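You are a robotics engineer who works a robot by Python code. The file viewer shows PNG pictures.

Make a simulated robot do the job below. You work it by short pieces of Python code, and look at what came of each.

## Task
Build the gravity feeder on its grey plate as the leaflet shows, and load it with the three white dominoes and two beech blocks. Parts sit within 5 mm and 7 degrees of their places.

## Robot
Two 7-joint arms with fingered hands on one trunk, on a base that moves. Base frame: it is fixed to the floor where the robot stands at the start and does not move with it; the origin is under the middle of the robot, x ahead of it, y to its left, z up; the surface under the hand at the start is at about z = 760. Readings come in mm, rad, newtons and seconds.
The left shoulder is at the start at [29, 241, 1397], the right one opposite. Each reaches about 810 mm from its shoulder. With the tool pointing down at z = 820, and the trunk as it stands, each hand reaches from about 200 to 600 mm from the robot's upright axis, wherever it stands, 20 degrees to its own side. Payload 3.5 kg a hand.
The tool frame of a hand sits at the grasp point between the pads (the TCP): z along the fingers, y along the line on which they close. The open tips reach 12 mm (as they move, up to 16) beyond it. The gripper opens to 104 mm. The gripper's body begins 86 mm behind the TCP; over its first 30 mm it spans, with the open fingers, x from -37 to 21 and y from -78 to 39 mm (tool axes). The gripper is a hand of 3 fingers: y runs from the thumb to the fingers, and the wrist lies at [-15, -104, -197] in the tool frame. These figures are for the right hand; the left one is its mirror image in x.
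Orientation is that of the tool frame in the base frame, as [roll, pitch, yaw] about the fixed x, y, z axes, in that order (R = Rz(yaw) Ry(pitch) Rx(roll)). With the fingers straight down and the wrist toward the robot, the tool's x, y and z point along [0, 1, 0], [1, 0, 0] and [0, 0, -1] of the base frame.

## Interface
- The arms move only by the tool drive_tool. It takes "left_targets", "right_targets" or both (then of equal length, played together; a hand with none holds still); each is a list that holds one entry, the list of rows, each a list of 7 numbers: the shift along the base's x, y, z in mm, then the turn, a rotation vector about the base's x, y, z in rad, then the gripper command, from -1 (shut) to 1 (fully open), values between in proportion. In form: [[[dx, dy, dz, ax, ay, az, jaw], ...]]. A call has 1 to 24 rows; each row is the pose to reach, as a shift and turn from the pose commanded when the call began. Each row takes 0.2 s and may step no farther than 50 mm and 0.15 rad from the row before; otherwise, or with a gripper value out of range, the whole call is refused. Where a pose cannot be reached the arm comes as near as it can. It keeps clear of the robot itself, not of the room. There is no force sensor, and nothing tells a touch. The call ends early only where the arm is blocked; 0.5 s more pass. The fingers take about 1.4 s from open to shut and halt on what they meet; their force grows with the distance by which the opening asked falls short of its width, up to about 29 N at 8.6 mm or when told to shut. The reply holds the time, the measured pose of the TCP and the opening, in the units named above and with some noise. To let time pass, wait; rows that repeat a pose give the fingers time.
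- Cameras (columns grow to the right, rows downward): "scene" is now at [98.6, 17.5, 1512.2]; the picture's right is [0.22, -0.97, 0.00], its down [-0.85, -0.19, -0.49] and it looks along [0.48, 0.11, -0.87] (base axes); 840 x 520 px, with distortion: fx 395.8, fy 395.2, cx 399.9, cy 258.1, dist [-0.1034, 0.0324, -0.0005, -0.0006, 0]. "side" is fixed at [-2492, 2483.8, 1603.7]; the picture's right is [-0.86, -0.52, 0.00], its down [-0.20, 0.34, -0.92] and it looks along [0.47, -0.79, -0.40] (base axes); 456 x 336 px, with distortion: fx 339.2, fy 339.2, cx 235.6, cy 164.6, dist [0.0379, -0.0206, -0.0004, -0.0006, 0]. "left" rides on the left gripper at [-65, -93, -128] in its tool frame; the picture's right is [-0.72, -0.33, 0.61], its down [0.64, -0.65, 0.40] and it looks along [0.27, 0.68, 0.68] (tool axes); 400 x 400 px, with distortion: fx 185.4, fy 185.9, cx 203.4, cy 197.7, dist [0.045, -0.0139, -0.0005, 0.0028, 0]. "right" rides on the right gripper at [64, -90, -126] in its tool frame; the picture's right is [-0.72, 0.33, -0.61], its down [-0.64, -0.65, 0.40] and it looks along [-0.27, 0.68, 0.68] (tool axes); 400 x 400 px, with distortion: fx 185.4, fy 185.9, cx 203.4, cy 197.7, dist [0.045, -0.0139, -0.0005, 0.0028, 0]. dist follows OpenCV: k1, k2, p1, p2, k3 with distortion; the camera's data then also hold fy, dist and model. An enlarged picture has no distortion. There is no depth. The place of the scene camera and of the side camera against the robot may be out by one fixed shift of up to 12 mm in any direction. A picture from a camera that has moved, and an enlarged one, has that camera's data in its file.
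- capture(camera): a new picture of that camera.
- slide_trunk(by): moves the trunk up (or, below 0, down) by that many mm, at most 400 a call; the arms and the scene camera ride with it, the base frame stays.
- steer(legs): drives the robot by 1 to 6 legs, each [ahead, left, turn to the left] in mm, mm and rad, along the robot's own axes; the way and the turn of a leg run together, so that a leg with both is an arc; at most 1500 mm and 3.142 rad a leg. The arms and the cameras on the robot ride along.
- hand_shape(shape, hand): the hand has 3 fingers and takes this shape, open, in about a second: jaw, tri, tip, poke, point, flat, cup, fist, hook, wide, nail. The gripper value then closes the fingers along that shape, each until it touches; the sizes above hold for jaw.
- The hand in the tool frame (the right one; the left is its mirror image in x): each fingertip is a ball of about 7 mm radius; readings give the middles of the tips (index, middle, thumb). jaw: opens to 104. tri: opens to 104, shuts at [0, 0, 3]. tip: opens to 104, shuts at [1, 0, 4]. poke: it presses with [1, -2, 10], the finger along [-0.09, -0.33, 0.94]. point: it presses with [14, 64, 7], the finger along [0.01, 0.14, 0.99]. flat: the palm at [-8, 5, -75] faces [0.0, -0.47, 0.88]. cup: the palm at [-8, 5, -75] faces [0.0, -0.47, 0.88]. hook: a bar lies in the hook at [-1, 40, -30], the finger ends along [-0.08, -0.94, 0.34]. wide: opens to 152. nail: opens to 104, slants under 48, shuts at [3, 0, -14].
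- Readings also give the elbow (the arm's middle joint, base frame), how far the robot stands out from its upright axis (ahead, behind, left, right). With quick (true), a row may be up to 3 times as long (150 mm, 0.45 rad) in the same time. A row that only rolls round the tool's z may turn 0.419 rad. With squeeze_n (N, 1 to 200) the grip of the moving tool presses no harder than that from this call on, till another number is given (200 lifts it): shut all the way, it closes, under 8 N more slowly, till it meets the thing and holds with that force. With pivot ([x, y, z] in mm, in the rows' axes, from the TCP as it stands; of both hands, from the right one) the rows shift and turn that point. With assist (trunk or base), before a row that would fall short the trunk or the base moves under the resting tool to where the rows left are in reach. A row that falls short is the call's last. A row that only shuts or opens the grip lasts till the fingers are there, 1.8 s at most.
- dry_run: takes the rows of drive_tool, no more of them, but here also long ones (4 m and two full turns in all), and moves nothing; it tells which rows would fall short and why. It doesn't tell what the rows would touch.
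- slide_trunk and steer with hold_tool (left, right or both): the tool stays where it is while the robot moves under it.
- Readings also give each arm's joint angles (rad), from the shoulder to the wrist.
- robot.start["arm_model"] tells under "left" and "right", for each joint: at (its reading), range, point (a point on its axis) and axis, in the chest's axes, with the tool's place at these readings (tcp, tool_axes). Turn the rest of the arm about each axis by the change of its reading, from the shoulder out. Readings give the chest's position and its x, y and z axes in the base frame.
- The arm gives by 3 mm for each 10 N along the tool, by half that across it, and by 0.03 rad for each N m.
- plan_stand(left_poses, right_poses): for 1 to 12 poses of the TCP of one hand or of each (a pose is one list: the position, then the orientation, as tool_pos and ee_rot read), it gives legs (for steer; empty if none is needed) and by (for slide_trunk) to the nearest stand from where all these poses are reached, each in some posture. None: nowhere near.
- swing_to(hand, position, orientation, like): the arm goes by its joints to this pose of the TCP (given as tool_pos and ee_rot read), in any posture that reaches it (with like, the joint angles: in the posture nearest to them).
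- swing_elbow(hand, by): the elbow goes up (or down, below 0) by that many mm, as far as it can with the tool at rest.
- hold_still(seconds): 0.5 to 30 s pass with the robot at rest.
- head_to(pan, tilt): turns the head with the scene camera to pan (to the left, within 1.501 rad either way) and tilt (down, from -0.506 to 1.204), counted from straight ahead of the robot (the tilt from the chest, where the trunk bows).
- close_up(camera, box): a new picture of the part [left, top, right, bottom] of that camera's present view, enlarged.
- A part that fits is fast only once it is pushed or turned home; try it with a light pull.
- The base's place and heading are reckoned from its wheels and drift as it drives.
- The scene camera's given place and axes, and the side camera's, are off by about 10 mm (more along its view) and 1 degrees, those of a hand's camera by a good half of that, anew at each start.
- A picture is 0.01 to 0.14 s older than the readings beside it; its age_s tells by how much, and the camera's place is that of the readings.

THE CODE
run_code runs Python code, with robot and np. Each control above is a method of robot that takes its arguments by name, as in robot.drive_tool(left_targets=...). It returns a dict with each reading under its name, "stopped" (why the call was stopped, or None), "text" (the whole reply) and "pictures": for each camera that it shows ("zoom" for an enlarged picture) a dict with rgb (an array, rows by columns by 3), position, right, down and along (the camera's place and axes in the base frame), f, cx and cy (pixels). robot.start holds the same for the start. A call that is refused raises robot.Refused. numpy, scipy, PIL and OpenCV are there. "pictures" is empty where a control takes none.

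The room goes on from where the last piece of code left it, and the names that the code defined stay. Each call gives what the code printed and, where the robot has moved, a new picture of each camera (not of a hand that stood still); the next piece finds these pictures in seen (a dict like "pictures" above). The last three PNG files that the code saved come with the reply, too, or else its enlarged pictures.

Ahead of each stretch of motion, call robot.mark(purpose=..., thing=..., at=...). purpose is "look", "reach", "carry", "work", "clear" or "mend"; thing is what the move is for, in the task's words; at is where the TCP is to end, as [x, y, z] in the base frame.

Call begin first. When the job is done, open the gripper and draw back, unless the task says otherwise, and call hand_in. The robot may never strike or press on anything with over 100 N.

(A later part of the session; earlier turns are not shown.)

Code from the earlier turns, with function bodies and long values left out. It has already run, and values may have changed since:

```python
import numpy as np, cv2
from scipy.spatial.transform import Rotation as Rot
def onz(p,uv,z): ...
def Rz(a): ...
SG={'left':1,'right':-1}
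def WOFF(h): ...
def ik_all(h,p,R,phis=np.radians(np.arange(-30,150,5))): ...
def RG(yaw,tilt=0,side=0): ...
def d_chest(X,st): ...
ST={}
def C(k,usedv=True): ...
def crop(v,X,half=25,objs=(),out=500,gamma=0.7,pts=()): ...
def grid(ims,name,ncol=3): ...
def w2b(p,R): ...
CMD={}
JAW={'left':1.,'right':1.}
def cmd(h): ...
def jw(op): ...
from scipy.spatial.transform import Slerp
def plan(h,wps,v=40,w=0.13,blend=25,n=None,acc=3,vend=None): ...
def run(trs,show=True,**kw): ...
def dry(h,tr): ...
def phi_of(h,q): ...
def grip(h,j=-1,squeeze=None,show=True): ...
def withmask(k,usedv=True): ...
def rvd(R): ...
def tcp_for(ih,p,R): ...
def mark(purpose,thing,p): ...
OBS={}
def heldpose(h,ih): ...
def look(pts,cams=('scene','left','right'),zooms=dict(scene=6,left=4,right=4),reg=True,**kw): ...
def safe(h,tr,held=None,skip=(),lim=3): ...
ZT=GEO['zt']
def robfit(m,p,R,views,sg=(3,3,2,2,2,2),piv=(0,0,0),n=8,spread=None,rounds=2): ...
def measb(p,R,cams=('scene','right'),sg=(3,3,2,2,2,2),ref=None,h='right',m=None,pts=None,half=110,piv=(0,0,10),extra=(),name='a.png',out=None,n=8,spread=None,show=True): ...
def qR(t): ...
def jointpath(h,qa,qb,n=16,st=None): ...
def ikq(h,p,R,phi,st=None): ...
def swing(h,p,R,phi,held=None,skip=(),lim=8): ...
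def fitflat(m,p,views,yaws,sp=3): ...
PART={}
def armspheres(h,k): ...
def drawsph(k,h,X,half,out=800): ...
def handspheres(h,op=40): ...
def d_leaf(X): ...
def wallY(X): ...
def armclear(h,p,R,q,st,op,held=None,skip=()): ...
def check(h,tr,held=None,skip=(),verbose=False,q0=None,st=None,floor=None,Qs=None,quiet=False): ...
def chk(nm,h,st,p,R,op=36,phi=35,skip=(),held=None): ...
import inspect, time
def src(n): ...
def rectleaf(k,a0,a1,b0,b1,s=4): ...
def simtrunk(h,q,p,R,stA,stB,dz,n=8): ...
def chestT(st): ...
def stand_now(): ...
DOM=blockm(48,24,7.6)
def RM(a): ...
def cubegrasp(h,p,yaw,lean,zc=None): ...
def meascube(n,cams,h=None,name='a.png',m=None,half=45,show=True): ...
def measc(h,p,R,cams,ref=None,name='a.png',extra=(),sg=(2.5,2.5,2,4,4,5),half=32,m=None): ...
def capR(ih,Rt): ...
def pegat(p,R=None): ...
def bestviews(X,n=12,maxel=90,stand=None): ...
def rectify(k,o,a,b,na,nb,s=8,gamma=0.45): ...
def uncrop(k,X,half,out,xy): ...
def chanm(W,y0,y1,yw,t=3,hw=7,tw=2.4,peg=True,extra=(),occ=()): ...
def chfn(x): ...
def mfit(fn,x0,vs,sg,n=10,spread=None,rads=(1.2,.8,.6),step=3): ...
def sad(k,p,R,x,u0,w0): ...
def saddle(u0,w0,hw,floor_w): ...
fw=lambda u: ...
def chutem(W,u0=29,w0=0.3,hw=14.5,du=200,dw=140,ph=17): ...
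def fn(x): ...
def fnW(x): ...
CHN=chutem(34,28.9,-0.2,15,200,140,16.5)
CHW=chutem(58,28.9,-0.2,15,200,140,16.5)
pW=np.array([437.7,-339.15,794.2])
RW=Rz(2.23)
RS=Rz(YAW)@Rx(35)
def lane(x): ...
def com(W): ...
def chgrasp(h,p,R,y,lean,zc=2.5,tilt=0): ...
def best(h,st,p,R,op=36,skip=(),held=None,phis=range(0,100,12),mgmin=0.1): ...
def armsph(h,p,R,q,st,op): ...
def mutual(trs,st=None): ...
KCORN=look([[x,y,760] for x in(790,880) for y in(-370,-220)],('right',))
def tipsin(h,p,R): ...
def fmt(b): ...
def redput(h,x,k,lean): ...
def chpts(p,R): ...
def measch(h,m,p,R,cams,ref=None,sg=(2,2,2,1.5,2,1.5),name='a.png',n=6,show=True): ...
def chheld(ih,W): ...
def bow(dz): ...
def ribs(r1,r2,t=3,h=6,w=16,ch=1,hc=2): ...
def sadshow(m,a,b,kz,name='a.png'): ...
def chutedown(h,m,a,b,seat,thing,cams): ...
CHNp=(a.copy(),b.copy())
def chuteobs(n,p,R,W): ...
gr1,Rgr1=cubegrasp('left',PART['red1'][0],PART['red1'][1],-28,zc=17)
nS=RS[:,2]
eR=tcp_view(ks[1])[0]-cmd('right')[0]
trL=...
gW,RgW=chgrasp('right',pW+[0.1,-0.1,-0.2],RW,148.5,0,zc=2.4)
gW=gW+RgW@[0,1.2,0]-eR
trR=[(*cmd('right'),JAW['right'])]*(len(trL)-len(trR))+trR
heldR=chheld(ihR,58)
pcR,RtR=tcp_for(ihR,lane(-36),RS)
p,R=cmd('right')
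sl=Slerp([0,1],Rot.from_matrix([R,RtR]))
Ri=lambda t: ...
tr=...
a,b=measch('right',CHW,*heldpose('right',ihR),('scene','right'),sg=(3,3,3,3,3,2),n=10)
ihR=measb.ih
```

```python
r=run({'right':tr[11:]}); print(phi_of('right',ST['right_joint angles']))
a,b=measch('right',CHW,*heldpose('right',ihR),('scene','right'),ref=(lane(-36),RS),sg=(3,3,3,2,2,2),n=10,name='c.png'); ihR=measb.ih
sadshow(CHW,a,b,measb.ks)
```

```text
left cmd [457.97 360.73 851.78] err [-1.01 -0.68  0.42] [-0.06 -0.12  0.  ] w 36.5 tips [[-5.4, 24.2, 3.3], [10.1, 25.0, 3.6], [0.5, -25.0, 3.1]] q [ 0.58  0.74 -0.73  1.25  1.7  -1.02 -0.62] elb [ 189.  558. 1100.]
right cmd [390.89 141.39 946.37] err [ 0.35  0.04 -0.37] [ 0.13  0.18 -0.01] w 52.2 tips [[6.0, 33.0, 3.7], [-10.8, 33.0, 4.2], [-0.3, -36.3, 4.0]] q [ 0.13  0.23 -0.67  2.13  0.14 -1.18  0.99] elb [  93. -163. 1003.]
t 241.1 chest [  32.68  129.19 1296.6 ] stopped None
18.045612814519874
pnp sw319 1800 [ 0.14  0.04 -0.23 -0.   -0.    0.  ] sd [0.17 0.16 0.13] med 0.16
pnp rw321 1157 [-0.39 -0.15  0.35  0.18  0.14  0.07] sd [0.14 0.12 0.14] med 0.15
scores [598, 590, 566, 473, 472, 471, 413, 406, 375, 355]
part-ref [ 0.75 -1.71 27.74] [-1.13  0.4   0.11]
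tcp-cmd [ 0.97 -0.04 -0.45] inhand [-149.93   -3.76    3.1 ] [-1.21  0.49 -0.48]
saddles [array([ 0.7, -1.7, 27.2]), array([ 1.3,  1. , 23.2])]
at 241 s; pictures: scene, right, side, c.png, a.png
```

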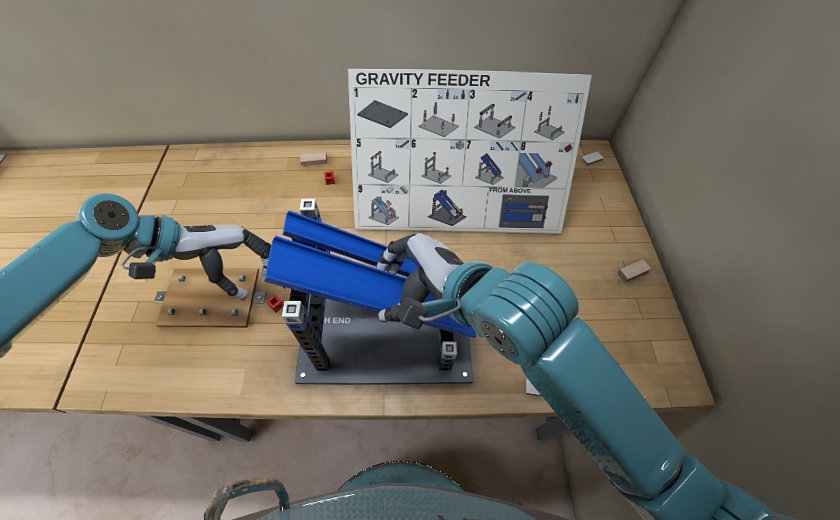

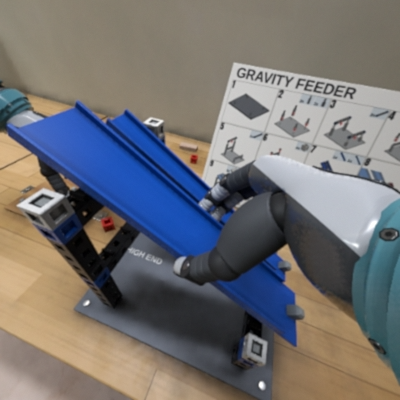

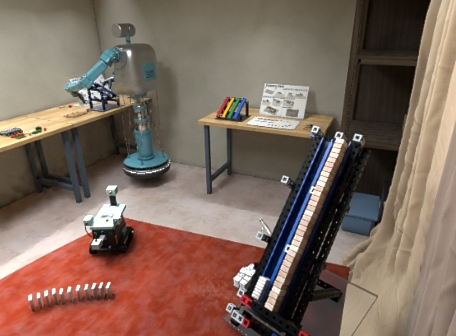

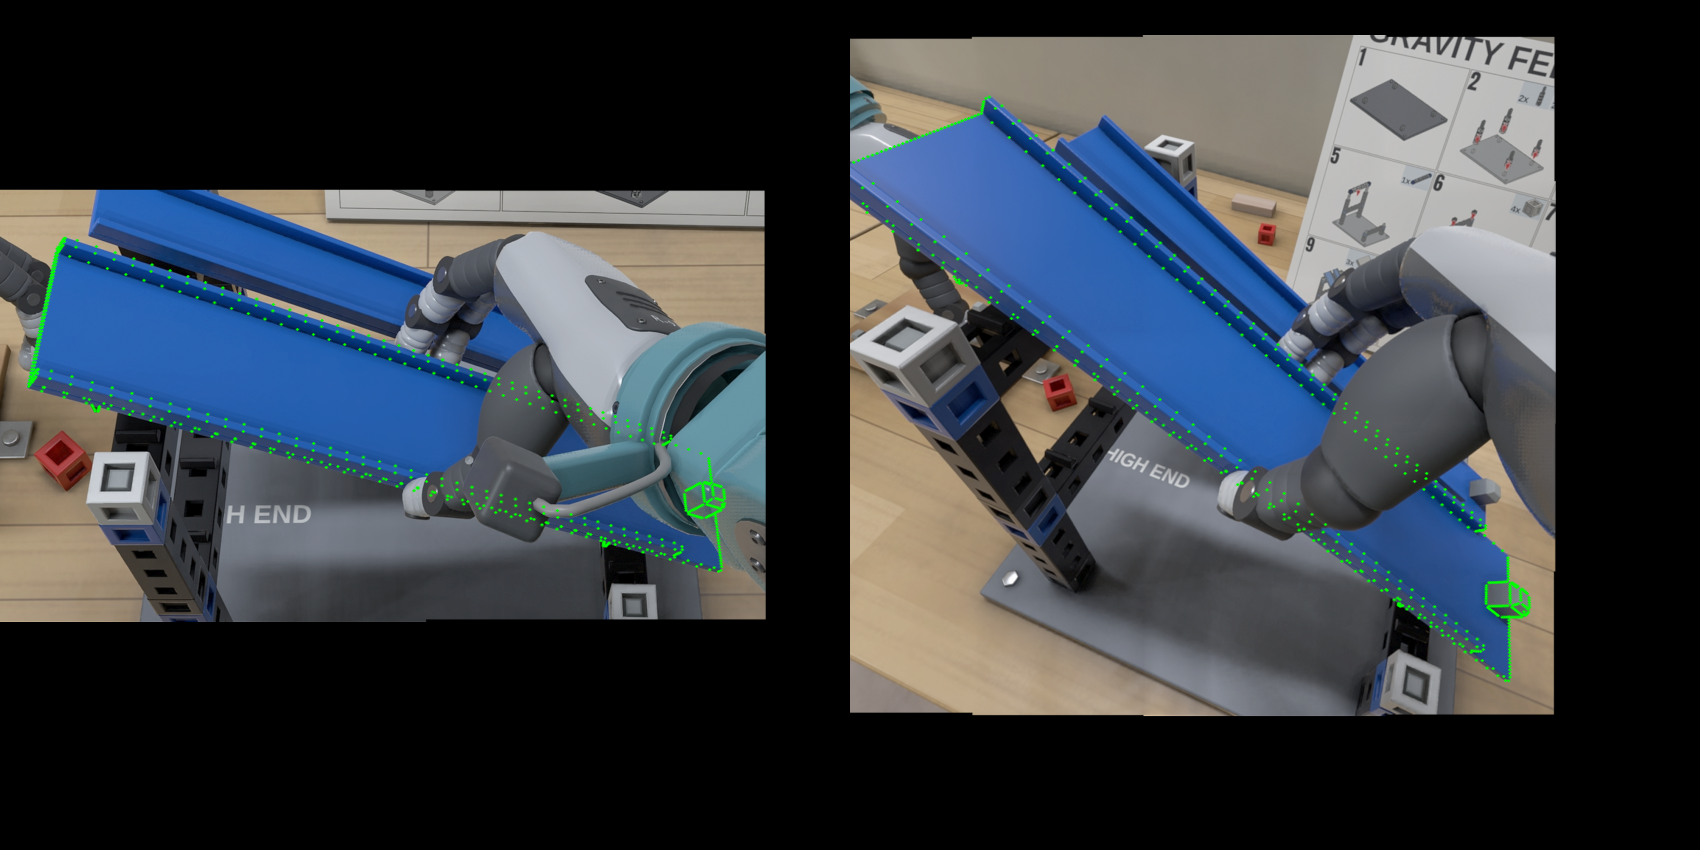

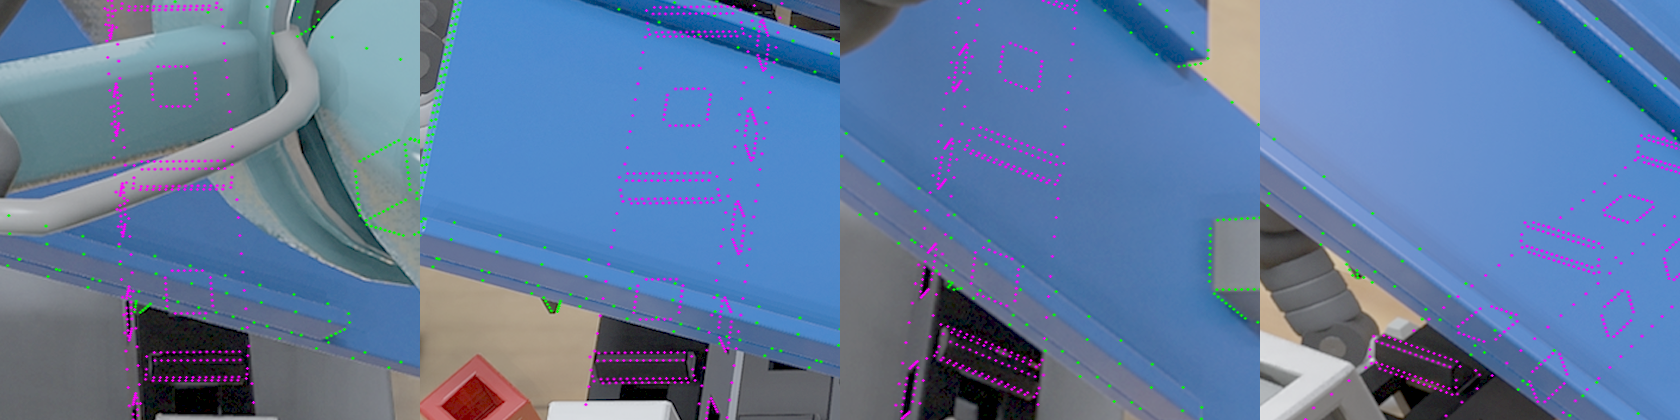

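```python
a,b=chutedown('right',CHW,a,b,lane(-36)+[0.1,0,0],'wide chute',('scene','right'))
grid([crop(C(k),a+b@[0,147,0],175,[(CHW,a,b),(CHN,*CHNp)],850) for k in measb.ks],'c.png',2)
```

```text
pnp sw323 1800 [ 0.07  0.12 -0.07 -0.   -0.   -0.  ] sd [0.18 0.16 0.13] med 0.15
pnp rw325 1136 [ 0.43 -1.02  0.02 -0.03  0.16 -0.05] sd [0.13 0.13 0.15] med 0.15
scores [579, 574, 573, 573, 573, 572, 570, 570, 569, 560]
part-ref [0.37 0.03 8.2 ] [-0.15 -0.03  0.11]
tcp-cmd [ 1.11  0.19 -0.61] inhand [-149.85   -3.76    3.39] [-1.08  0.44 -0.46]
saddles [array([0.3, 0. , 8.1]), array([-0.1,  0.4,  7.6])]
left cmd [457.97 360.73 851.78] err [-1.01 -0.68  0.52] [-0.06 -0.12  0.  ] w 36.5 tips [[-5.4, 24.2, 3.3], [10.1, 25.0, 3.6], [0.5, -25.0, 3.1]] q [ 0.58  0.74 -0.73  1.25  1.7  -1.02 -0.62] elb [ 189.  558. 1100.]
right cmd [389.74 141.05 919.92] err [0.79 1.08 0.48] [-0.17  0.13  0.26] w 52.2 tips [[6.0, 33.0, 3.7], [-10.8, 33.0, 4.2], [-0.3, -36.3, 4.0]] q [ 0.09  0.24 -0.67  2.07  0.13 -1.05  0.98] elb [  81. -167. 1000.]
t 243.5 chest [  32.48  129.22 1296.6 ] stopped None
pnp sw327 1800 [ 0.2   0.03 -0.14 -0.    0.    0.  ] sd [0.18 0.16 0.13] med 0.15
pnp rw329 1094 [-0.01 -0.59 -0.07 -0.1   0.09 -0.  ] sd [0.13 0.12 0.14] med 0.14
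scores [572, 567, 567, 565, 565, 565, 565, 551, 549, 549]
part-ref [-0.24  0.45 -0.25] [-0.02  0.09  0.15]
tcp-cmd [ 0.75  0.69 -0.09] inhand [-149.63   -4.      3.21] [-1.03  0.6  -0.53]
saddles [array([-0.3,  0.5, -0.3]), array([-0.6,  0.5, -0.3])]
at 243 s; pictures: scene, right, side, b.png, a.png, c.png
```

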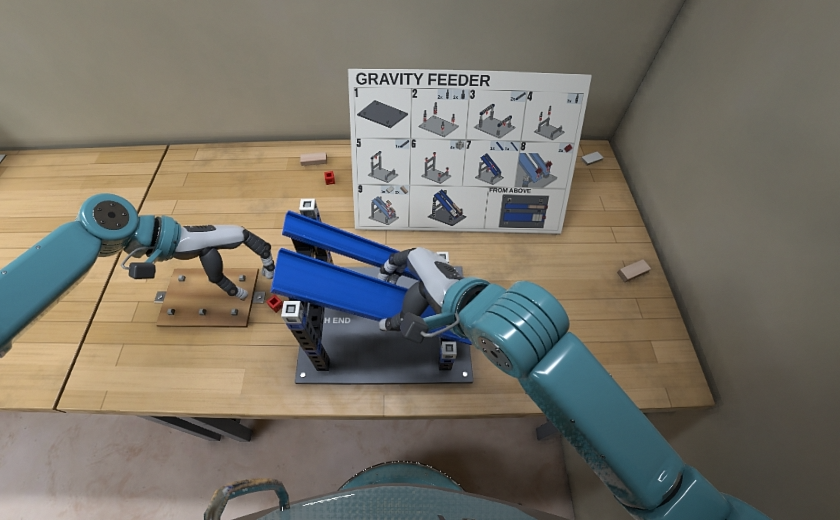

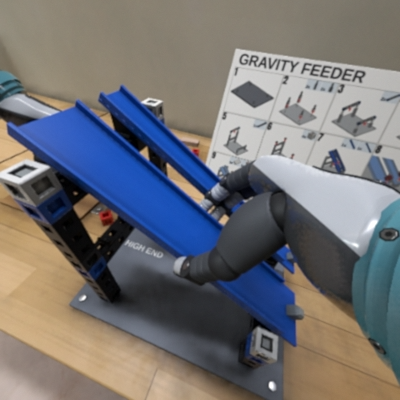

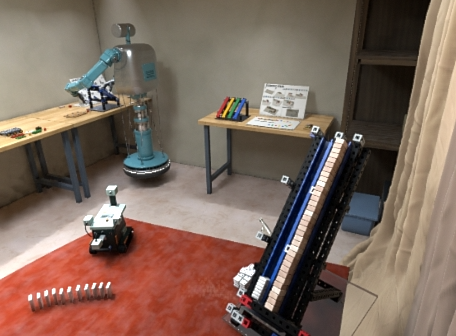

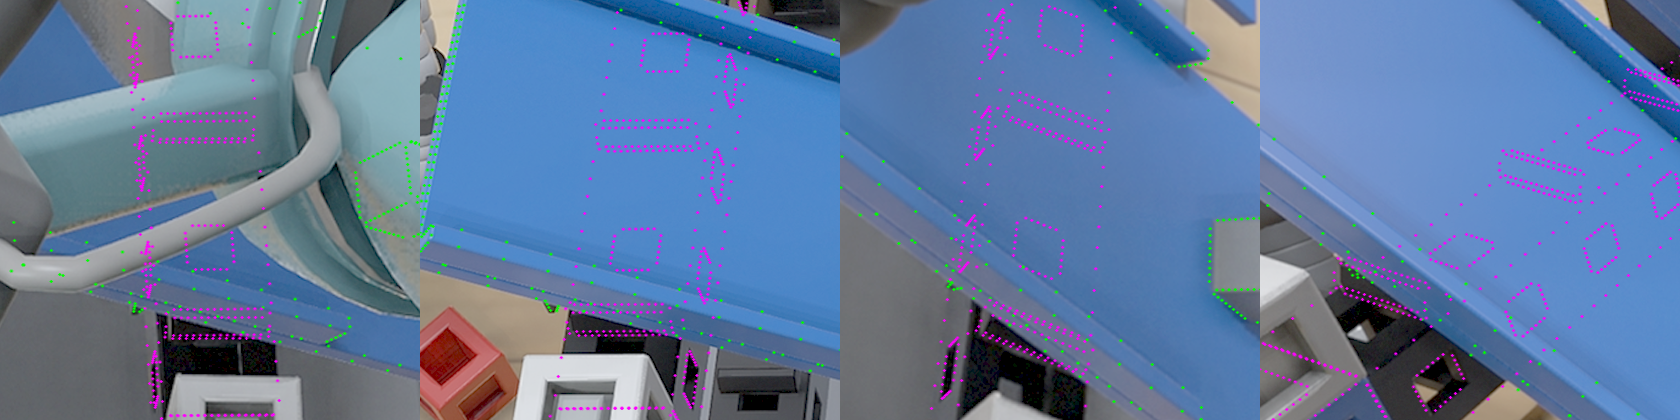

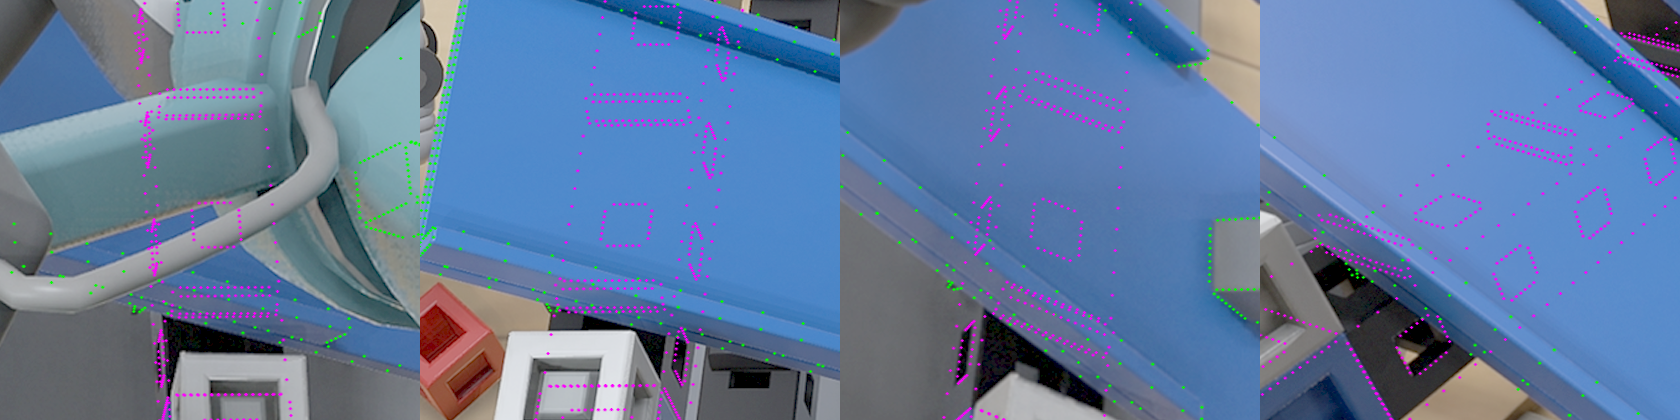

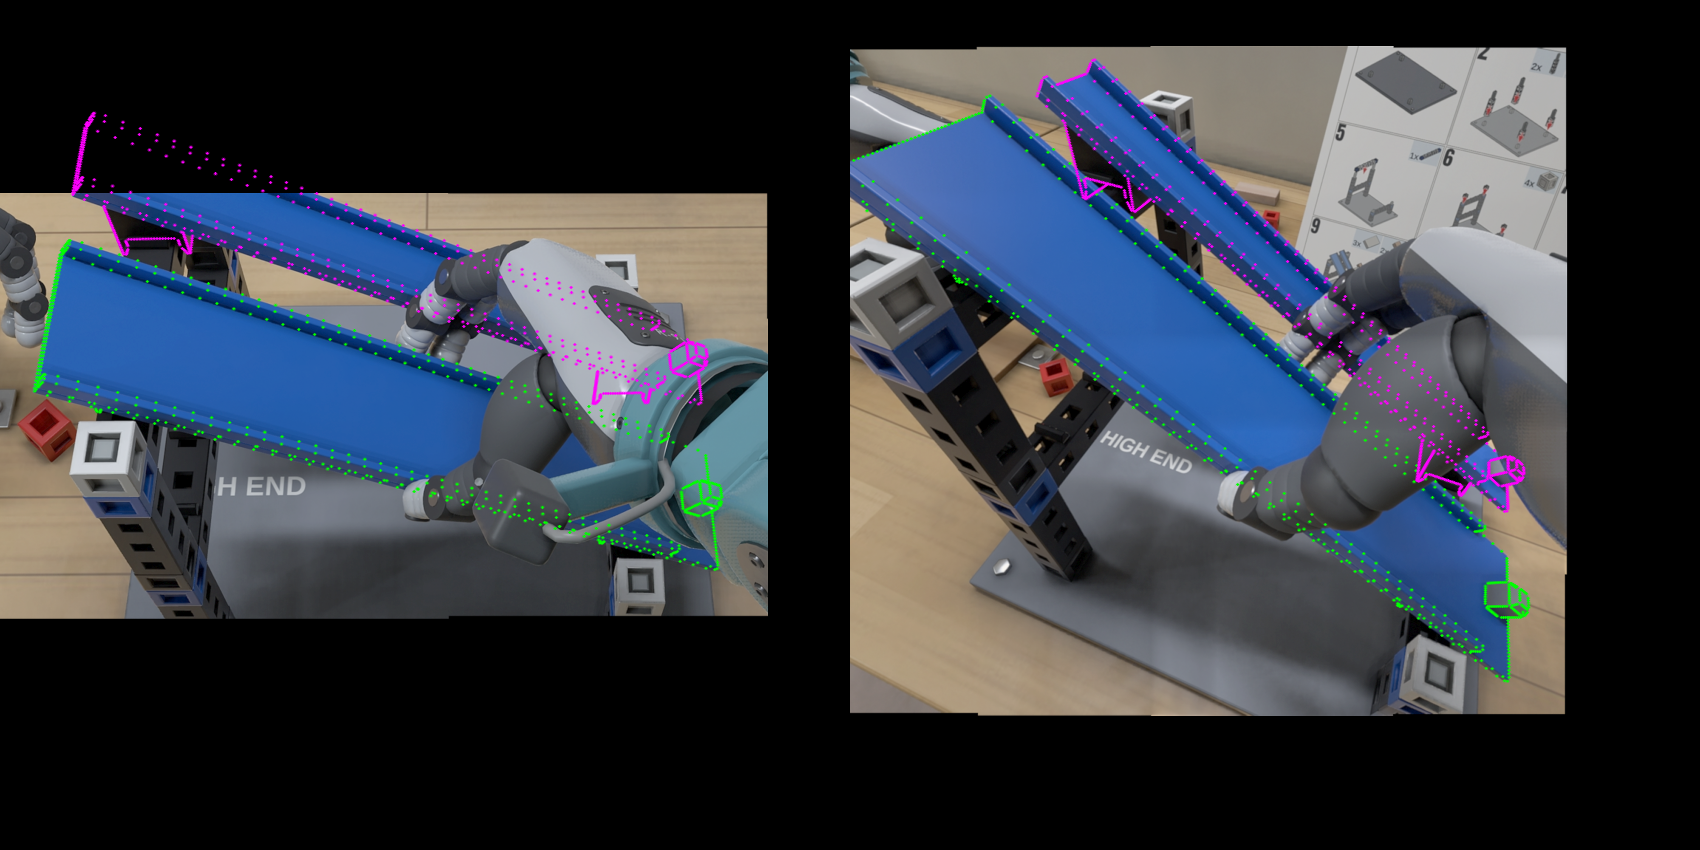

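```python
CHWp=(a.copy(),b.copy()); chuteobs('W',lane(-36),RS,58)
ks=KCORN; vs=[withmask(k) for k in ks+['rw234','rw162']]
for n in('dom2','dom3'):
    p,y=fitflat(DOM,PART[n][0],vs,[PART[n][1]],sp=1.5); print(n,p,y,p-PART[n][0]); PART[n]=(p,y)
v=C('rw238'); print('foot',[onz(v,np.array(uv)*2.74,ZT+1).round() for uv in((93,228),(150,400),(45,243))],'back',[onz(v,np.array(uv)*2.74,ZT).round() for uv in((5,186),(190,144))])
SHAPE={'left':'jaw','right':'jaw'}
def handspheres(h,op=40):
    s=-SG[h]; a=op/2
    L=[((68,-100,-134),16),((74,-110,-144),20),((45,-90,-140),10),((40,-112,-160),10),((-15,-104,-197),56),((-15,-71,-153),40),((-10,-45,-125),33),((-8,-15,-104),29),((-8,12,-92),26),((-5,-50,-74),20)]
    for x,e in(((6,0),(-11,4)) if SHAPE[h]=='jaw' else((1,0),)): L+=[((x,a+7,4),7.0),((x,a*0.9+17+e*.5,-6),8.5),((x,33+e+a*0.52,-27),9.5),((x,31+e+a*0.3,-48),10.5),((x,27+a*0.1,-70),12)]
    if SHAPE[h]!='jaw': L+=[((-14,45,-40),14),((-14,32,-65),13)]
    L+=[((0,-a-8,3),7.0),((0,-a*0.95-20,-9),9.5),((0,-29-a*0.65,-27),11),((-2,-38-a*0.4,-48),17)]
    return np.array([(q[0]*s,q[1],q[2]) for q,r in L],float),np.array([r for q,r in L],float)
def pinch(p,R,yaw,lean,zc,tilt=0,x=0.5):
    Rt=R@RG(yaw,tilt,lean); return np.array(p,float)+R@[0,0,zc]-Rt@[x,0,3.5],Rt
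def inlane(x,y,z=0): return lane(x)+RS@[0,y,z]
def feas(h,poses,op,skip,X0,Y0,hd,shape='jaw',dzs=(0,-50,-100,-150,-200,-250,-300,-350),cl=3):
    SHAPE[h]=shape; s=''
    for dz in dzs:
        bs=[best(h,(X0,Y0,hd,dz),g,R,op,skip,phis=range(0,100,16)) for g,R in poses]; bs=[b for b in bs if b and b[3]>=cl]
        s+='.' if not bs else str(min(9,int(max(b[1] for b in bs)*10)))
    SHAPE[h]='jaw'; return s
LN=('N_f','N_w-1','N_w1','N_p'); LW=('W_f','W_w-1','W_w1','W_p'); I3=np.eye(3)
T={'r2pick':('left',[cubegrasp('left',PART['red2'][0],PART['red2'][1],-28,17)],32,('red2',),'jaw'),
 'r2put':('left',[redput('left',36,0,-28)],30,LN,'jaw'),
 'b2pick':('left',[pinch(PART['be2'][0],I3,PART['be2'][1],-8,10)],38,('be2',),'jaw'),
 'b2put':('left',[pinch(inlane(36,115,5),RS,0,-8,10)],34,LN,'jaw'),
 'b1pick':('right',[pinch(PART['be1'][0],I3,PART['be1'][1],-8,10)],38,('be1',),'jaw'),
 'b1put':('right',[pinch(inlane(36,60,5),RS,0,-8,10)],34,LN,'jaw'),
 'd1pick':('right',[pinch(PART['dom1'][0],I3,PART['dom1'][1],0,7.6)],36,('dom1',),'jaw'),
 'd1put':('right',[pinch(inlane(-36,62,1),RS,90,0,7.6)],32,LW,'jaw'),
 'd2pick':('right',[pinch(PART['dom2'][0],I3,PART['dom2'][1],l,7.6) for l in(-25,-35)],36,('dom2',),'tip'),
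 'd3pick':('right',[pinch(PART['dom3'][0],I3,70,l,7.6) for l in(-35,)],36,('dom3',),'tip'),
 'd23put':('right',[pinch(inlane(-36,100,1),RS,90,-30,7.6)],32,LW,'tip')}
print(' '*12,' '.join(f'{k:8s}' for k in T)); t0=time.time()
for X0,Y0,hd in((10,129,0),(60,129,0),(90,129,0),(110,129,0),(60,70,0),(90,70,0),(110,70,0),(60,70,12),(90,70,12),(90,20,0),(60,20,12)):
    print(f'{X0:4d}{Y0:4d}{hd:4d}',' '.join(feas(h,ps,op,sk,X0,Y0,hd,sh) for h,ps,op,sk,sh in T.values()))
print(time.time()-t0)
```

```text
dom2 [ 829.53 -336.31  759.78] 23.668382137129143 [0.22 0.01 0.  ]
dom3 [ 838.12 -255.62  759.78] 82.78181048656677 [-0.61  0.07  0.  ]
foot [array([ 801., -217.,  761.]), array([ 662., -207.,  761.]), array([ 806., -178.,  761.])] back [array([ 902., -158.,  760.]), array([ 893., -396.,  760.])]
             r2pick   r2put    b2pick   b2put    b1pick   b1put    d1pick   d1put    d2pick   d3pick   d23put  
  10 129   0 ......33 ..1111.. ........ 1222.... ........ 555432.. 6642.... 45555431 ........ ........ 566421..
  60 129   0 .....338 .1111... .......3 2221.... ........ 66531... 664..... 5555421. ........ ........ 66531...
  90 129   0 ....3338 .11111.. ......33 221..... ........ 6642.... 653..... 555531.. ........ ........ 6642....
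 110 129   0 ...33338 .11111.. .....336 211..... ........ 6531.... 443..... 555531.. ........ ........ 6642....
  60  70   0 .....668 23333... .......5 332..... ........ 555421.. 65...... 5556421. ........ ........ 68531...
  90  70   0 ....5669 233321.. ......66 321..... ........ 66431... 7....... 556532.. ........ ........ 6753....
 110  70   0 ...56668 33322... .....676 321..... ........ 76421... 7....... 566531.. ........ ........ 644.....
  60  70  12 ......34 .11211.. ........ 2221.... ........ 6642.... 65...... 556531.. ........ ........ 6642....
  90  70  12 .....344 .1211... ........ 2221.... ........ 6531.... 6....... 55642... ........ ........ 564.....
  90  20   0 ....7887 444321.. ......79 321..... ........ 665421.. 8....... 555642.. ........ ........ 4333....
  60  20  12 ......54 233333.. ........ 3332.... ........ 66531... 6....... 556531.. ........ ........ 64431...
16.45796275138855
at 243 s; pictures: none, as the robot has not moved
```

```python
SHAPE['right']='tip'
for st in((110,70,0,-280),(90,70,0,-330)):
  for l in(-25,-35):
    for ph in(0,25):
        chk(f'd2 {l} {ph}','right',st,*pinch(PART['dom2'][0],I3,PART['dom2'][1],l,7.6),36,ph,skip=('dom2',))
  for y,l in((70,-35),(70,-45),(83,-45),(60,-30)):
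    for ph in(0,25):
        chk(f'd3 {y} {l} {ph}','right',st,*pinch(PART['dom3'][0],I3,y,l,7.6),36,ph,skip=('dom3',))
  for l in(0,10,20):
        chk(f'd3 len {l}','right',st,*pinch(PART['dom3'][0],I3,-7.2,l,7.6),60,20,skip=('dom3',))
SHAPE['right']='jaw'
```

```text
d2 -25 0   [ 1.02  0.23  0.14  0.92  0.18 -1.01 -0.84] {'reach': 36, 'mg': np.float64(0.63), 'wall': 40, 'leaf': 33, 'back': 21, 'table': 0, 'dom3': 36}
d2 -25 25  [ 1.04  0.41 -0.26  0.92  0.44 -0.95 -0.61] {'reach': 36, 'mg': np.float64(0.82), 'wall': 40, 'leaf': 33, 'back': 21, 'table': 0, 'dom3': 36}
d2 -35 0   [ 0.93  0.18  0.13  1.05  0.01 -0.93 -0.82] {'mg': np.float64(0.58), 'leaf': 19, 'back': 25, 'table': 0, 'dom3': 31}
d2 -35 25  [ 0.95  0.38 -0.26  1.05  0.21 -0.9  -0.54] {'mg': np.float64(0.79), 'leaf': 19, 'back': 25, 'table': 0, 'dom3': 31}
d3 70 -35 0 [ 1.03  0.24  0.14  0.85  0.72 -1.13 -1.8 ] {'reach': 29, 'mg': np.float64(0.64), 'wall': 35, 'table': 0, 'dom2': 17}
d3 70 -35 25 [ 1.04  0.41 -0.26  0.85  1.05 -0.99 -1.67] {'reach': 29, 'mg': np.float64(0.81), 'wall': 35, 'table': 0, 'dom2': 17}
d3 70 -45 0 [ 0.89  0.21  0.17  1.04  0.74 -1.03 -1.89] {'mg': np.float64(0.61), 'wall': 44, 'leaf': 44, 'table': 0, 'dom2': 18}
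d3 70 -45 25 [ 0.89  0.42 -0.22  1.04  1.01 -0.86 -1.71] {'mg': np.float64(0.82), 'wall': 44, 'leaf': 44, 'table': 0, 'dom2': 18}
d3 83 -45 0 [ 1.01  0.27  0.17  0.81  0.93 -1.15 -2.2 ] {'reach': 25, 'mg': np.float64(0.67), 'wall': 10, 'table': 0, 'dom2': 12}
d3 83 -45 25 [ 1.01  0.44 -0.24  0.81  1.29 -0.99 -2.11] {'reach': 25, 'mg': np.float64(0.77), 'wall': 10, 'table': 0, 'dom2': 12}
d3 60 -30 0 [ 1.04  0.21  0.12  0.88  0.59 -1.11 -1.54] {'reach': 32, 'mg': np.float64(0.61), 'leaf': 36, 'back': 37, 'table': 0, 'dom2': 22}
d3 60 -30 25 [ 1.05  0.39 -0.28  0.88  0.9  -0.98 -1.38] {'reach': 32, 'mg': np.float64(0.79), 'leaf': 36, 'back': 37, 'table': 0, 'dom2': 22}
d3 len 0   [ 1.13  0.27 -0.26  0.81  0.29 -1.06  0.13] {'reach': 25, 'mg': np.float64(0.68), 'leaf': -9, 'back': 8, 'table': 0}
d3 len 10  [ 1.13  0.32 -0.23  0.77  0.51 -1.02  0.08] {'reach': 22, 'mg': np.float64(0.73), 'leaf': 4, 'back': 9, 'table': 0}
d3 len 20  [ 1.15  0.36 -0.22  0.67  0.75 -0.97 -0.02] {'reach': 14, 'mg': np.float64(0.63), 'wall': 28, 'leaf': 2, 'back': 9, 'table': 0}
d2 -25 0   [ 1.13  0.25  0.12  1.    0.18 -1.14 -0.81] {'reach': 45, 'mg': np.float64(0.65), 'wall': 40, 'leaf': 33, 'back': 21, 'table': 0, 'dom3': 36}
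d2 -25 25  [ 1.14  0.45 -0.28  1.    0.45 -1.07 -0.58] {'reach': 45, 'mg': np.float64(0.85), 'wall': 40, 'leaf': 33, 'back': 21, 'table': 0, 'dom3': 36}
d2 -35 0   [ 1.03  0.19  0.11  1.13  0.02 -1.07 -0.81] {'mg': np.float64(0.59), 'leaf': 19, 'back': 25, 'table': 0, 'dom3': 31}
d2 -35 25  [ 1.05  0.41 -0.27  1.13  0.25 -1.04 -0.54] {'mg': np.float64(0.82), 'leaf': 19, 'back': 25, 'table': 0, 'dom3': 31}
d3 70 -35 0 [ 1.12  0.25  0.12  0.96  0.69 -1.24 -1.7 ] {'reach': 39, 'mg': np.float64(0.65), 'wall': 35, 'table': 0, 'dom2': 17}
d3 70 -35 25 [ 1.14  0.44 -0.28  0.96  1.02 -1.09 -1.55] {'reach': 39, 'mg': np.float64(0.84), 'wall': 35, 'table': 0, 'dom2': 17}
d3 70 -45 0 [ 0.98  0.23  0.15  1.14  0.7  -1.14 -1.78] {'mg': np.float64(0.63), 'wall': 44, 'leaf': 44, 'table': 0, 'dom2': 18}
d3 70 -45 25 [ 0.99  0.45 -0.23  1.14  0.97 -0.96 -1.59] {'mg': np.float64(0.85), 'wall': 44, 'leaf': 44, 'table': 0, 'dom2': 18}
d3 83 -45 0 [ 1.08  0.29  0.15  0.93  0.9  -1.25 -2.06] {'reach': 37, 'mg': np.float64(0.69), 'wall': 10, 'table': 0, 'dom2': 12}
d3 83 -45 25 [ 1.09  0.48 -0.25  0.93  1.24 -1.07 -1.96] {'reach': 37, 'mg': np.float64(0.88), 'wall': 10, 'table': 0, 'dom2': 12}
d3 60 -30 0 [ 1.13  0.23  0.1   0.97  0.57 -1.23 -1.46] {'reach': 41, 'mg': np.float64(0.63), 'leaf': 36, 'back': 37, 'table': 0, 'dom2': 22}
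d3 60 -30 25 [ 1.15  0.42 -0.29  0.97  0.88 -1.09 -1.29] {'reach': 41, 'mg': np.float64(0.82), 'leaf': 36, 'back': 37, 'table': 0, 'dom2': 22}
d3 len 0   [ 1.24  0.29 -0.27  0.89  0.31 -1.19  0.15] {'reach': 33, 'mg': np.float64(0.7), 'leaf': -9, 'back': 8, 'table': 0}
d3 len 10  [ 1.23  0.35 -0.25  0.86  0.51 -1.14  0.12] {'reach': 30, 'mg': np.float64(0.75), 'leaf': 4, 'back': 9, 'table': 0}
d3 len 20  [ 1.24  0.39 -0.23  0.79  0.73 -1.09  0.07] {'reach': 23, 'mg': np.float64(0.75), 'wall': 28, 'leaf': 2, 'back': 9, 'table': 0}
at 243 s; pictures: none, as the robot has not moved
```

```python
def best(h,st,p,R,op=36,skip=(),held=None,phis=range(0,100,12),mgmin=0.1):
    c,Rc=chestT(st); p=np.array(p,float)
    if np.linalg.norm((p+R@WOFF(h)-c)@Rc-[20,240.5*SG[h],0])>570: return None
    o=[a for a in ik_all(h,(p-c)@Rc,Rc.T@R,np.radians(list(phis))) if a['q'][5]<0 and a['q'][1]<1.57]; out=None
    for a in o:
        w=armclear(h,p,R,a['q'],st,op,held,skip); mg=w.pop('mg'); w.pop('reach'); t=w.pop('table')
        if mg<mgmin or t<-1.5: continue
        k=min(w,key=w.get); s=min(w[k],25)+min(mg,0.35)*40
        if out is None or s>out[0]: out=(s,round(mg,2),k,round(w[k]),round(phi_of(h,a['q'])),a['q'])
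    return out
T['d3pick']=('right',[pinch(PART['dom3'][0],I3,72,l,7.6) for l in(-38,-45)],36,('dom3',),'tip')
T['d23put']=('right',[pinch(inlane(-36,100,1),RS,90,-35,7.6)],32,LW,'tip')
ENV=np.array([[263,y,z] for y in range(-200,500,25) for z in(720,760)]+[[334,251,z] for z in range(770,995,20)]+[[334,51,z] for z in(800,850)]+[inlane(-65,y,5) for y in range(0,306,30)],float)
print(' '*12,' '.join(f'{k:8s}' for k in T))
for X0,Y0,hd in((60,129,0),(90,129,0),(60,70,0),(75,70,0),(90,70,0),(110,70,0),(60,70,12),(60,20,0),(75,20,0),(90,20,0),(60,20,12),(40,20,12)):
    print(f'{X0:4d}{Y0:4d}{hd:4d}',' '.join(feas(h,ps,op,sk,X0,Y0,hd,sh) for h,ps,op,sk,sh in T.values()),[round(d_chest(ENV,(X0,Y0,hd,dz)).min()) for dz in(-100,-200,-300,-350)])
```

```text
r2pick   r2put    b2pick   b2put    b1pick   b1put    d1pick   d1put    d2pick   d3pick   d23put  
  60 129   0 .....338 .1111... .......3 2221.... ........ 66531... 664..... 5555421. .......7 .......7 66531... [142, 122, 66, 51]
  90 129   0 ....3338 .11111.. ......33 221..... ........ 6642.... 653..... 555531.. ......67 ......77 5642.... [112, 92, 38, 22]
  60  70   0 .....668 23333... .......5 332..... ........ 555421.. 65...... 5556421. ......56 ......66 58531... [150, 130, 66, 51]
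  75  70   0 ....6669 233331.. ......66 331..... ........ 56532... 6....... 556642.. ......66 ......66 57531... [135, 117, 52, 36]
  90  70   0 ....5669 233321.. ......66 321..... ........ 66431... 7....... 556532.. .....566 ......66 4443.... [121, 103, 38, 22]
 110  70   0 ...56668 33322... .....676 321..... ........ 76421... 7....... 566531.. .....666 .....666 36...... [103, 85, 21, 2]
  60  70  12 ......34 .11211.. ........ 2221.... ........ 6642.... 65...... 556531.. .....788 .....687 4742.... [173, 116, 44, 28]
  60  20   0 .....788 444431.. .......7 432..... ........ 6665321. 4....... 555553.. ......55 ......55 43442... [169, 130, 66, 51]
  75  20   0 ....5888 444421.. ......69 321..... ........ 666431.. 3....... 655542.. ......55 ......55 63332... [156, 121, 52, 36]
  90  20   0 ....7887 444321.. ......79 321..... ........ 665421.. 8....... 555642.. .....555 .....555 733..... [143, 113, 38, 22]
  60  20  12 ......54 233333.. ........ 3332.... ........ 66531... 6....... 556531.. .....777 .....779 8443.... [188, 116, 44, 28]
  40  20  12 .......5 12333... ........ 33321... ........ 56532... 4....... 556542.. .....677 .....677 64431... [206, 128, 63, 47]
at 243 s; pictures: none, as the robot has not moved
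```

```python
T['b1pick']=('right',[pinch(PART['be1'][0],I3,PART['be1'][1],-18,10.3)],38,('be1',),'jaw')
T['d1tip']=('right',[pinch(PART['dom1'][0],I3,PART['dom1'][1],25,7.6)],36,('dom1',),'tip'); T['d1tput']=('right',[pinch(inlane(-36,110,1),RS,90,25,7.6)],32,LW,'tip')
print(' '*12,' '.join(f'{k:8s}' for k in T))
for X0,Y0,hd in((90,100,0),(100,100,0),(95,85,0),(90,85,5)):
    print(f'{X0:4d}{Y0:4d}{hd:4d}',' '.join(feas(h,ps,op,sk,X0,Y0,hd,sh) for h,ps,op,sk,sh in T.values()),[round(d_chest(ENV,(X0,Y0,hd,dz)).min()) for dz in(-100,-200,-300,-350)])
p1,y1=meascube('red1',('scene','right','left')); eL=meascube.err
p,R=cmd('right'); j0=JAW['right']; nS=RS[:,2]; yt=R[:,1]
pe=p-yt*5
trR=[(p-yt*2.5,R,jw(58)),(pe,R,jw(64)),(pe,R,jw(64))]
CMD0=CMD['right']; CMD['right']=w2b(pe,R); JAW['right']=jw(64)
trR+=plan('right',[(pe+nS*30,R),((410,20,950),RG(5,0,22),jw(40))],v=[10,28],blend=12,acc=2); CMD['right']=CMD0
check('right',trR,floor=18); q1=check.q
Rd2=RG(PART['dom2'][1],0,-28); P1=np.array([610,-270,860.])
for ph in(10,20):
    qb=ikq('right',P1,Rd2,ph); trj,Qs=jointpath('right',q1,qb,n=24); check('right',trj,Qs=Qs)
JAW['right']=j0
```

```text
r2pick   r2put    b2pick   b2put    b1pick   b1put    d1pick   d1put    d2pick   d3pick   d23put   d1tip    d1tput  
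  90 100   0 ....5448 122221.. ......55 321..... 54444421 66421... 66...... 556531.. ......67 ......67 5752.... 544..... 54443332 [114, 95, 38, 22]
 100 100   0 ....4448 122221.. .....545 321..... 5444442. 6642.... 66...... 556531.. .....667 ......77 5642.... 543..... 54444331 [104, 85, 29, 12]
  95  85   0 ....5668 233221.. ......55 321..... 5446432. 66421... 6....... 556531.. .....666 ......66 4652.... 543..... 56444432 [112, 93, 34, 17]
  90  85   5 ....4338 12222... ......44 322..... 54564321 6542.... 64...... 556531.. .....677 .....777 4542.... 543..... 45444421 [126, 107, 29, 12]
pnp lw333 1185 [-0.27 -1.11 -1.16  0.07 -0.05  0.09] sd [0.1  0.07 0.1 ] med 0.19
red1 [457.96 348.81 759.78] -42.35 d [-0.23 -0.17  0.  ] -0.23
right tcp-cmd [ 0.75  0.69 -0.09] [-0.26  0.06  0.29]
left tcp-cmd [-0.62 -0.15 -0.88] [-0.   -0.11 -0.  ]
11 rows, end phi 39 q [ 0.23  0.54 -0.54  2.21  0.43 -1.27  0.83] {'mg': (0.31, 10), 'chest': (18.03, 1), 'N_f': (7.67, 2), 'N_w-1': (3.36, 2), 'N_w1': (33.5, 1), 'W_f': (-0.55, 0), 'W_w-1': (1.96, 0), 'W_w1': (-1.0, 0)}
24 rows, end phi 10 q [ 0.53  0.24  0.09  1.16  0.2  -0.87 -0.77] {'mg': (0.31, 0), 'leaf': (23.89, 20)}
24 rows, end phi 20 q [ 0.53  0.33 -0.06  1.16  0.26 -0.84 -0.64] {'mg': (0.31, 0), 'leaf': (21.13, 21)}
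at 243 s; pictures: a.png
```

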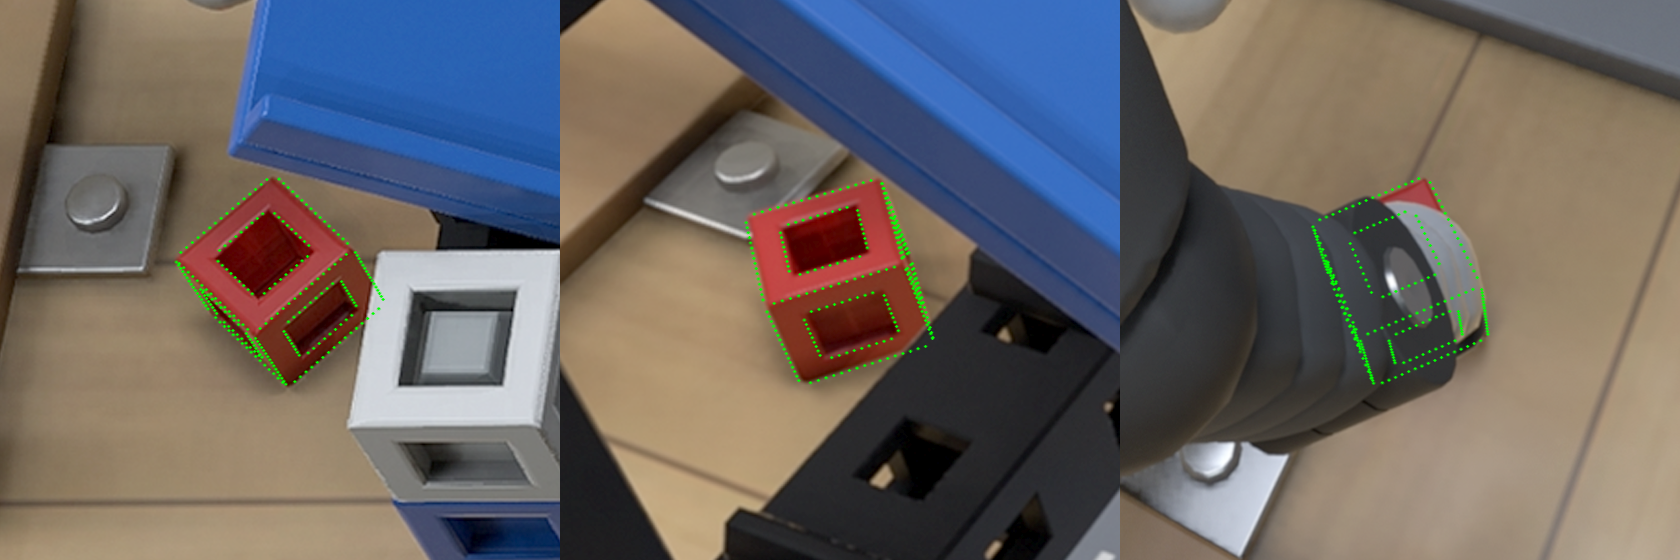

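```python
gr1,Rgr1=cubegrasp('left',p1,y1,-28,zc=17); gr1=gr1+Rgr1@[0,1.2,0]-eL
trL=plan('left',[(gr1+[0,3,30],Rgr1,jw(34)),(gr1,Rgr1)],v=[14,8],blend=10,acc=2,n=len(trR)); safe('left',trL,skip=('red1',))
mark('clear','wide chute',(410,20,950)); run({'left':trL,'right':trR},show=False)
mark('reach','domino',P1); swing('right',P1+[-8,0,0],Rd2,15)
p1,y1=meascube('red1',('scene','left')); o=tipsin('left',p1,Rz(y1))
ks=look(chpts(*CHWp)+chpts(*CHNp),('scene',)); vs=[withmask(k) for k in ks]
for nm,m,x in(('wide',CHW,-36),('narrow',CHN,36)):
    a,b=robfit(m,lane(x),RS,vs,sg=(.8,.8,.3,.2,.5,.3),piv=(0,147,0),n=4); print(nm,a-lane(x),rvd(b@RS.T))
    if x<0: CHWp=(a,b)
    else: CHNp=(a,b)
grid([crop(vs[0],inlane(0,147),175,[(CHW,*CHWp),(CHN,*CHNp)],1300)],'b.png',1)
```

```text
11 rows, end phi 60 q [ 0.59  0.55 -0.74  0.91  1.72 -0.99 -0.88] {'reach': (34.36, 10), 'mg': (0.87, 10), 'table': (2.18, 10), 'holder': (17.18, 10), 'hpegs': (28.63, 10), 'brack': (20.78, 10), 'bolt': (27.81, 10)}
16 rows, end phi 15 q [ 0.5   0.28  0.03  1.21  0.23 -0.87 -0.7 ] {'mg': (0.31, 0), 'leaf': (36.09, 15)}
left cmd [459.24 347.91 777.66] err [ 0.54 -0.41  0.34] [-0.13 -0.2   0.23] w 34.1 tips [[-5.2, 23.4, 3.7], [10.8, 23.6, 4.3], [0.5, -25.0, 3.1]] q [ 0.58  0.55 -0.72  0.91  1.7  -0.99 -0.88] elb [ 206.  511. 1071.]
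right cmd [ 602. -270.  860.] err [ 0.45  0.57 -0.4 ] [ 0.04 -0.13  0.11] w 41.1 tips [[5.4, 27.1, 4.0], [-11.6, 26.2, 3.6], [0.2, -27.9, 3.7]] q [ 0.49  0.3   0.01  1.21  0.24 -0.86 -0.69] elb [ 197. -198. 1046.]
t 248.2 chest [  31.18  128.48 1297.2 ] stopped None
phi 16.590309107016413 [654.0, 240.0, 456.0, 421.0]
pnp sw335 1800 [ 0.15  0.06 -0.07 -0.01  0.   -0.  ] sd [0.18 0.17 0.13] med 0.16
pnp lw337 938 [-0.08 -1.28 -0.51  0.1   0.03  0.14] sd [0.12 0.09 0.18] med 0.16
red1 [457.93 349.   759.78] -42.06 d [-0.03  0.19  0.  ] 0.29
left tcp-cmd [-0.57  0.87 -0.37] [-0.05 -0.18  0.23]
tips in part [[24.1, -6.0, 16.7], [24.3, 7.8, 8.7], [-24.3, -0.7, 14.5]]
scores [423, 421, 421, 420, 420, 419, 417, 407]
wide [-1.33  0.33 -0.27] [0.   0.27 0.2 ]
scores [457, 455, 455, 454, 450, 449, 447, 445]
narrow [-0.19  0.31 -0.01] [0.   0.11 0.46]
at 248 s; pictures: scene, right, left, side, a.png, b.png
```

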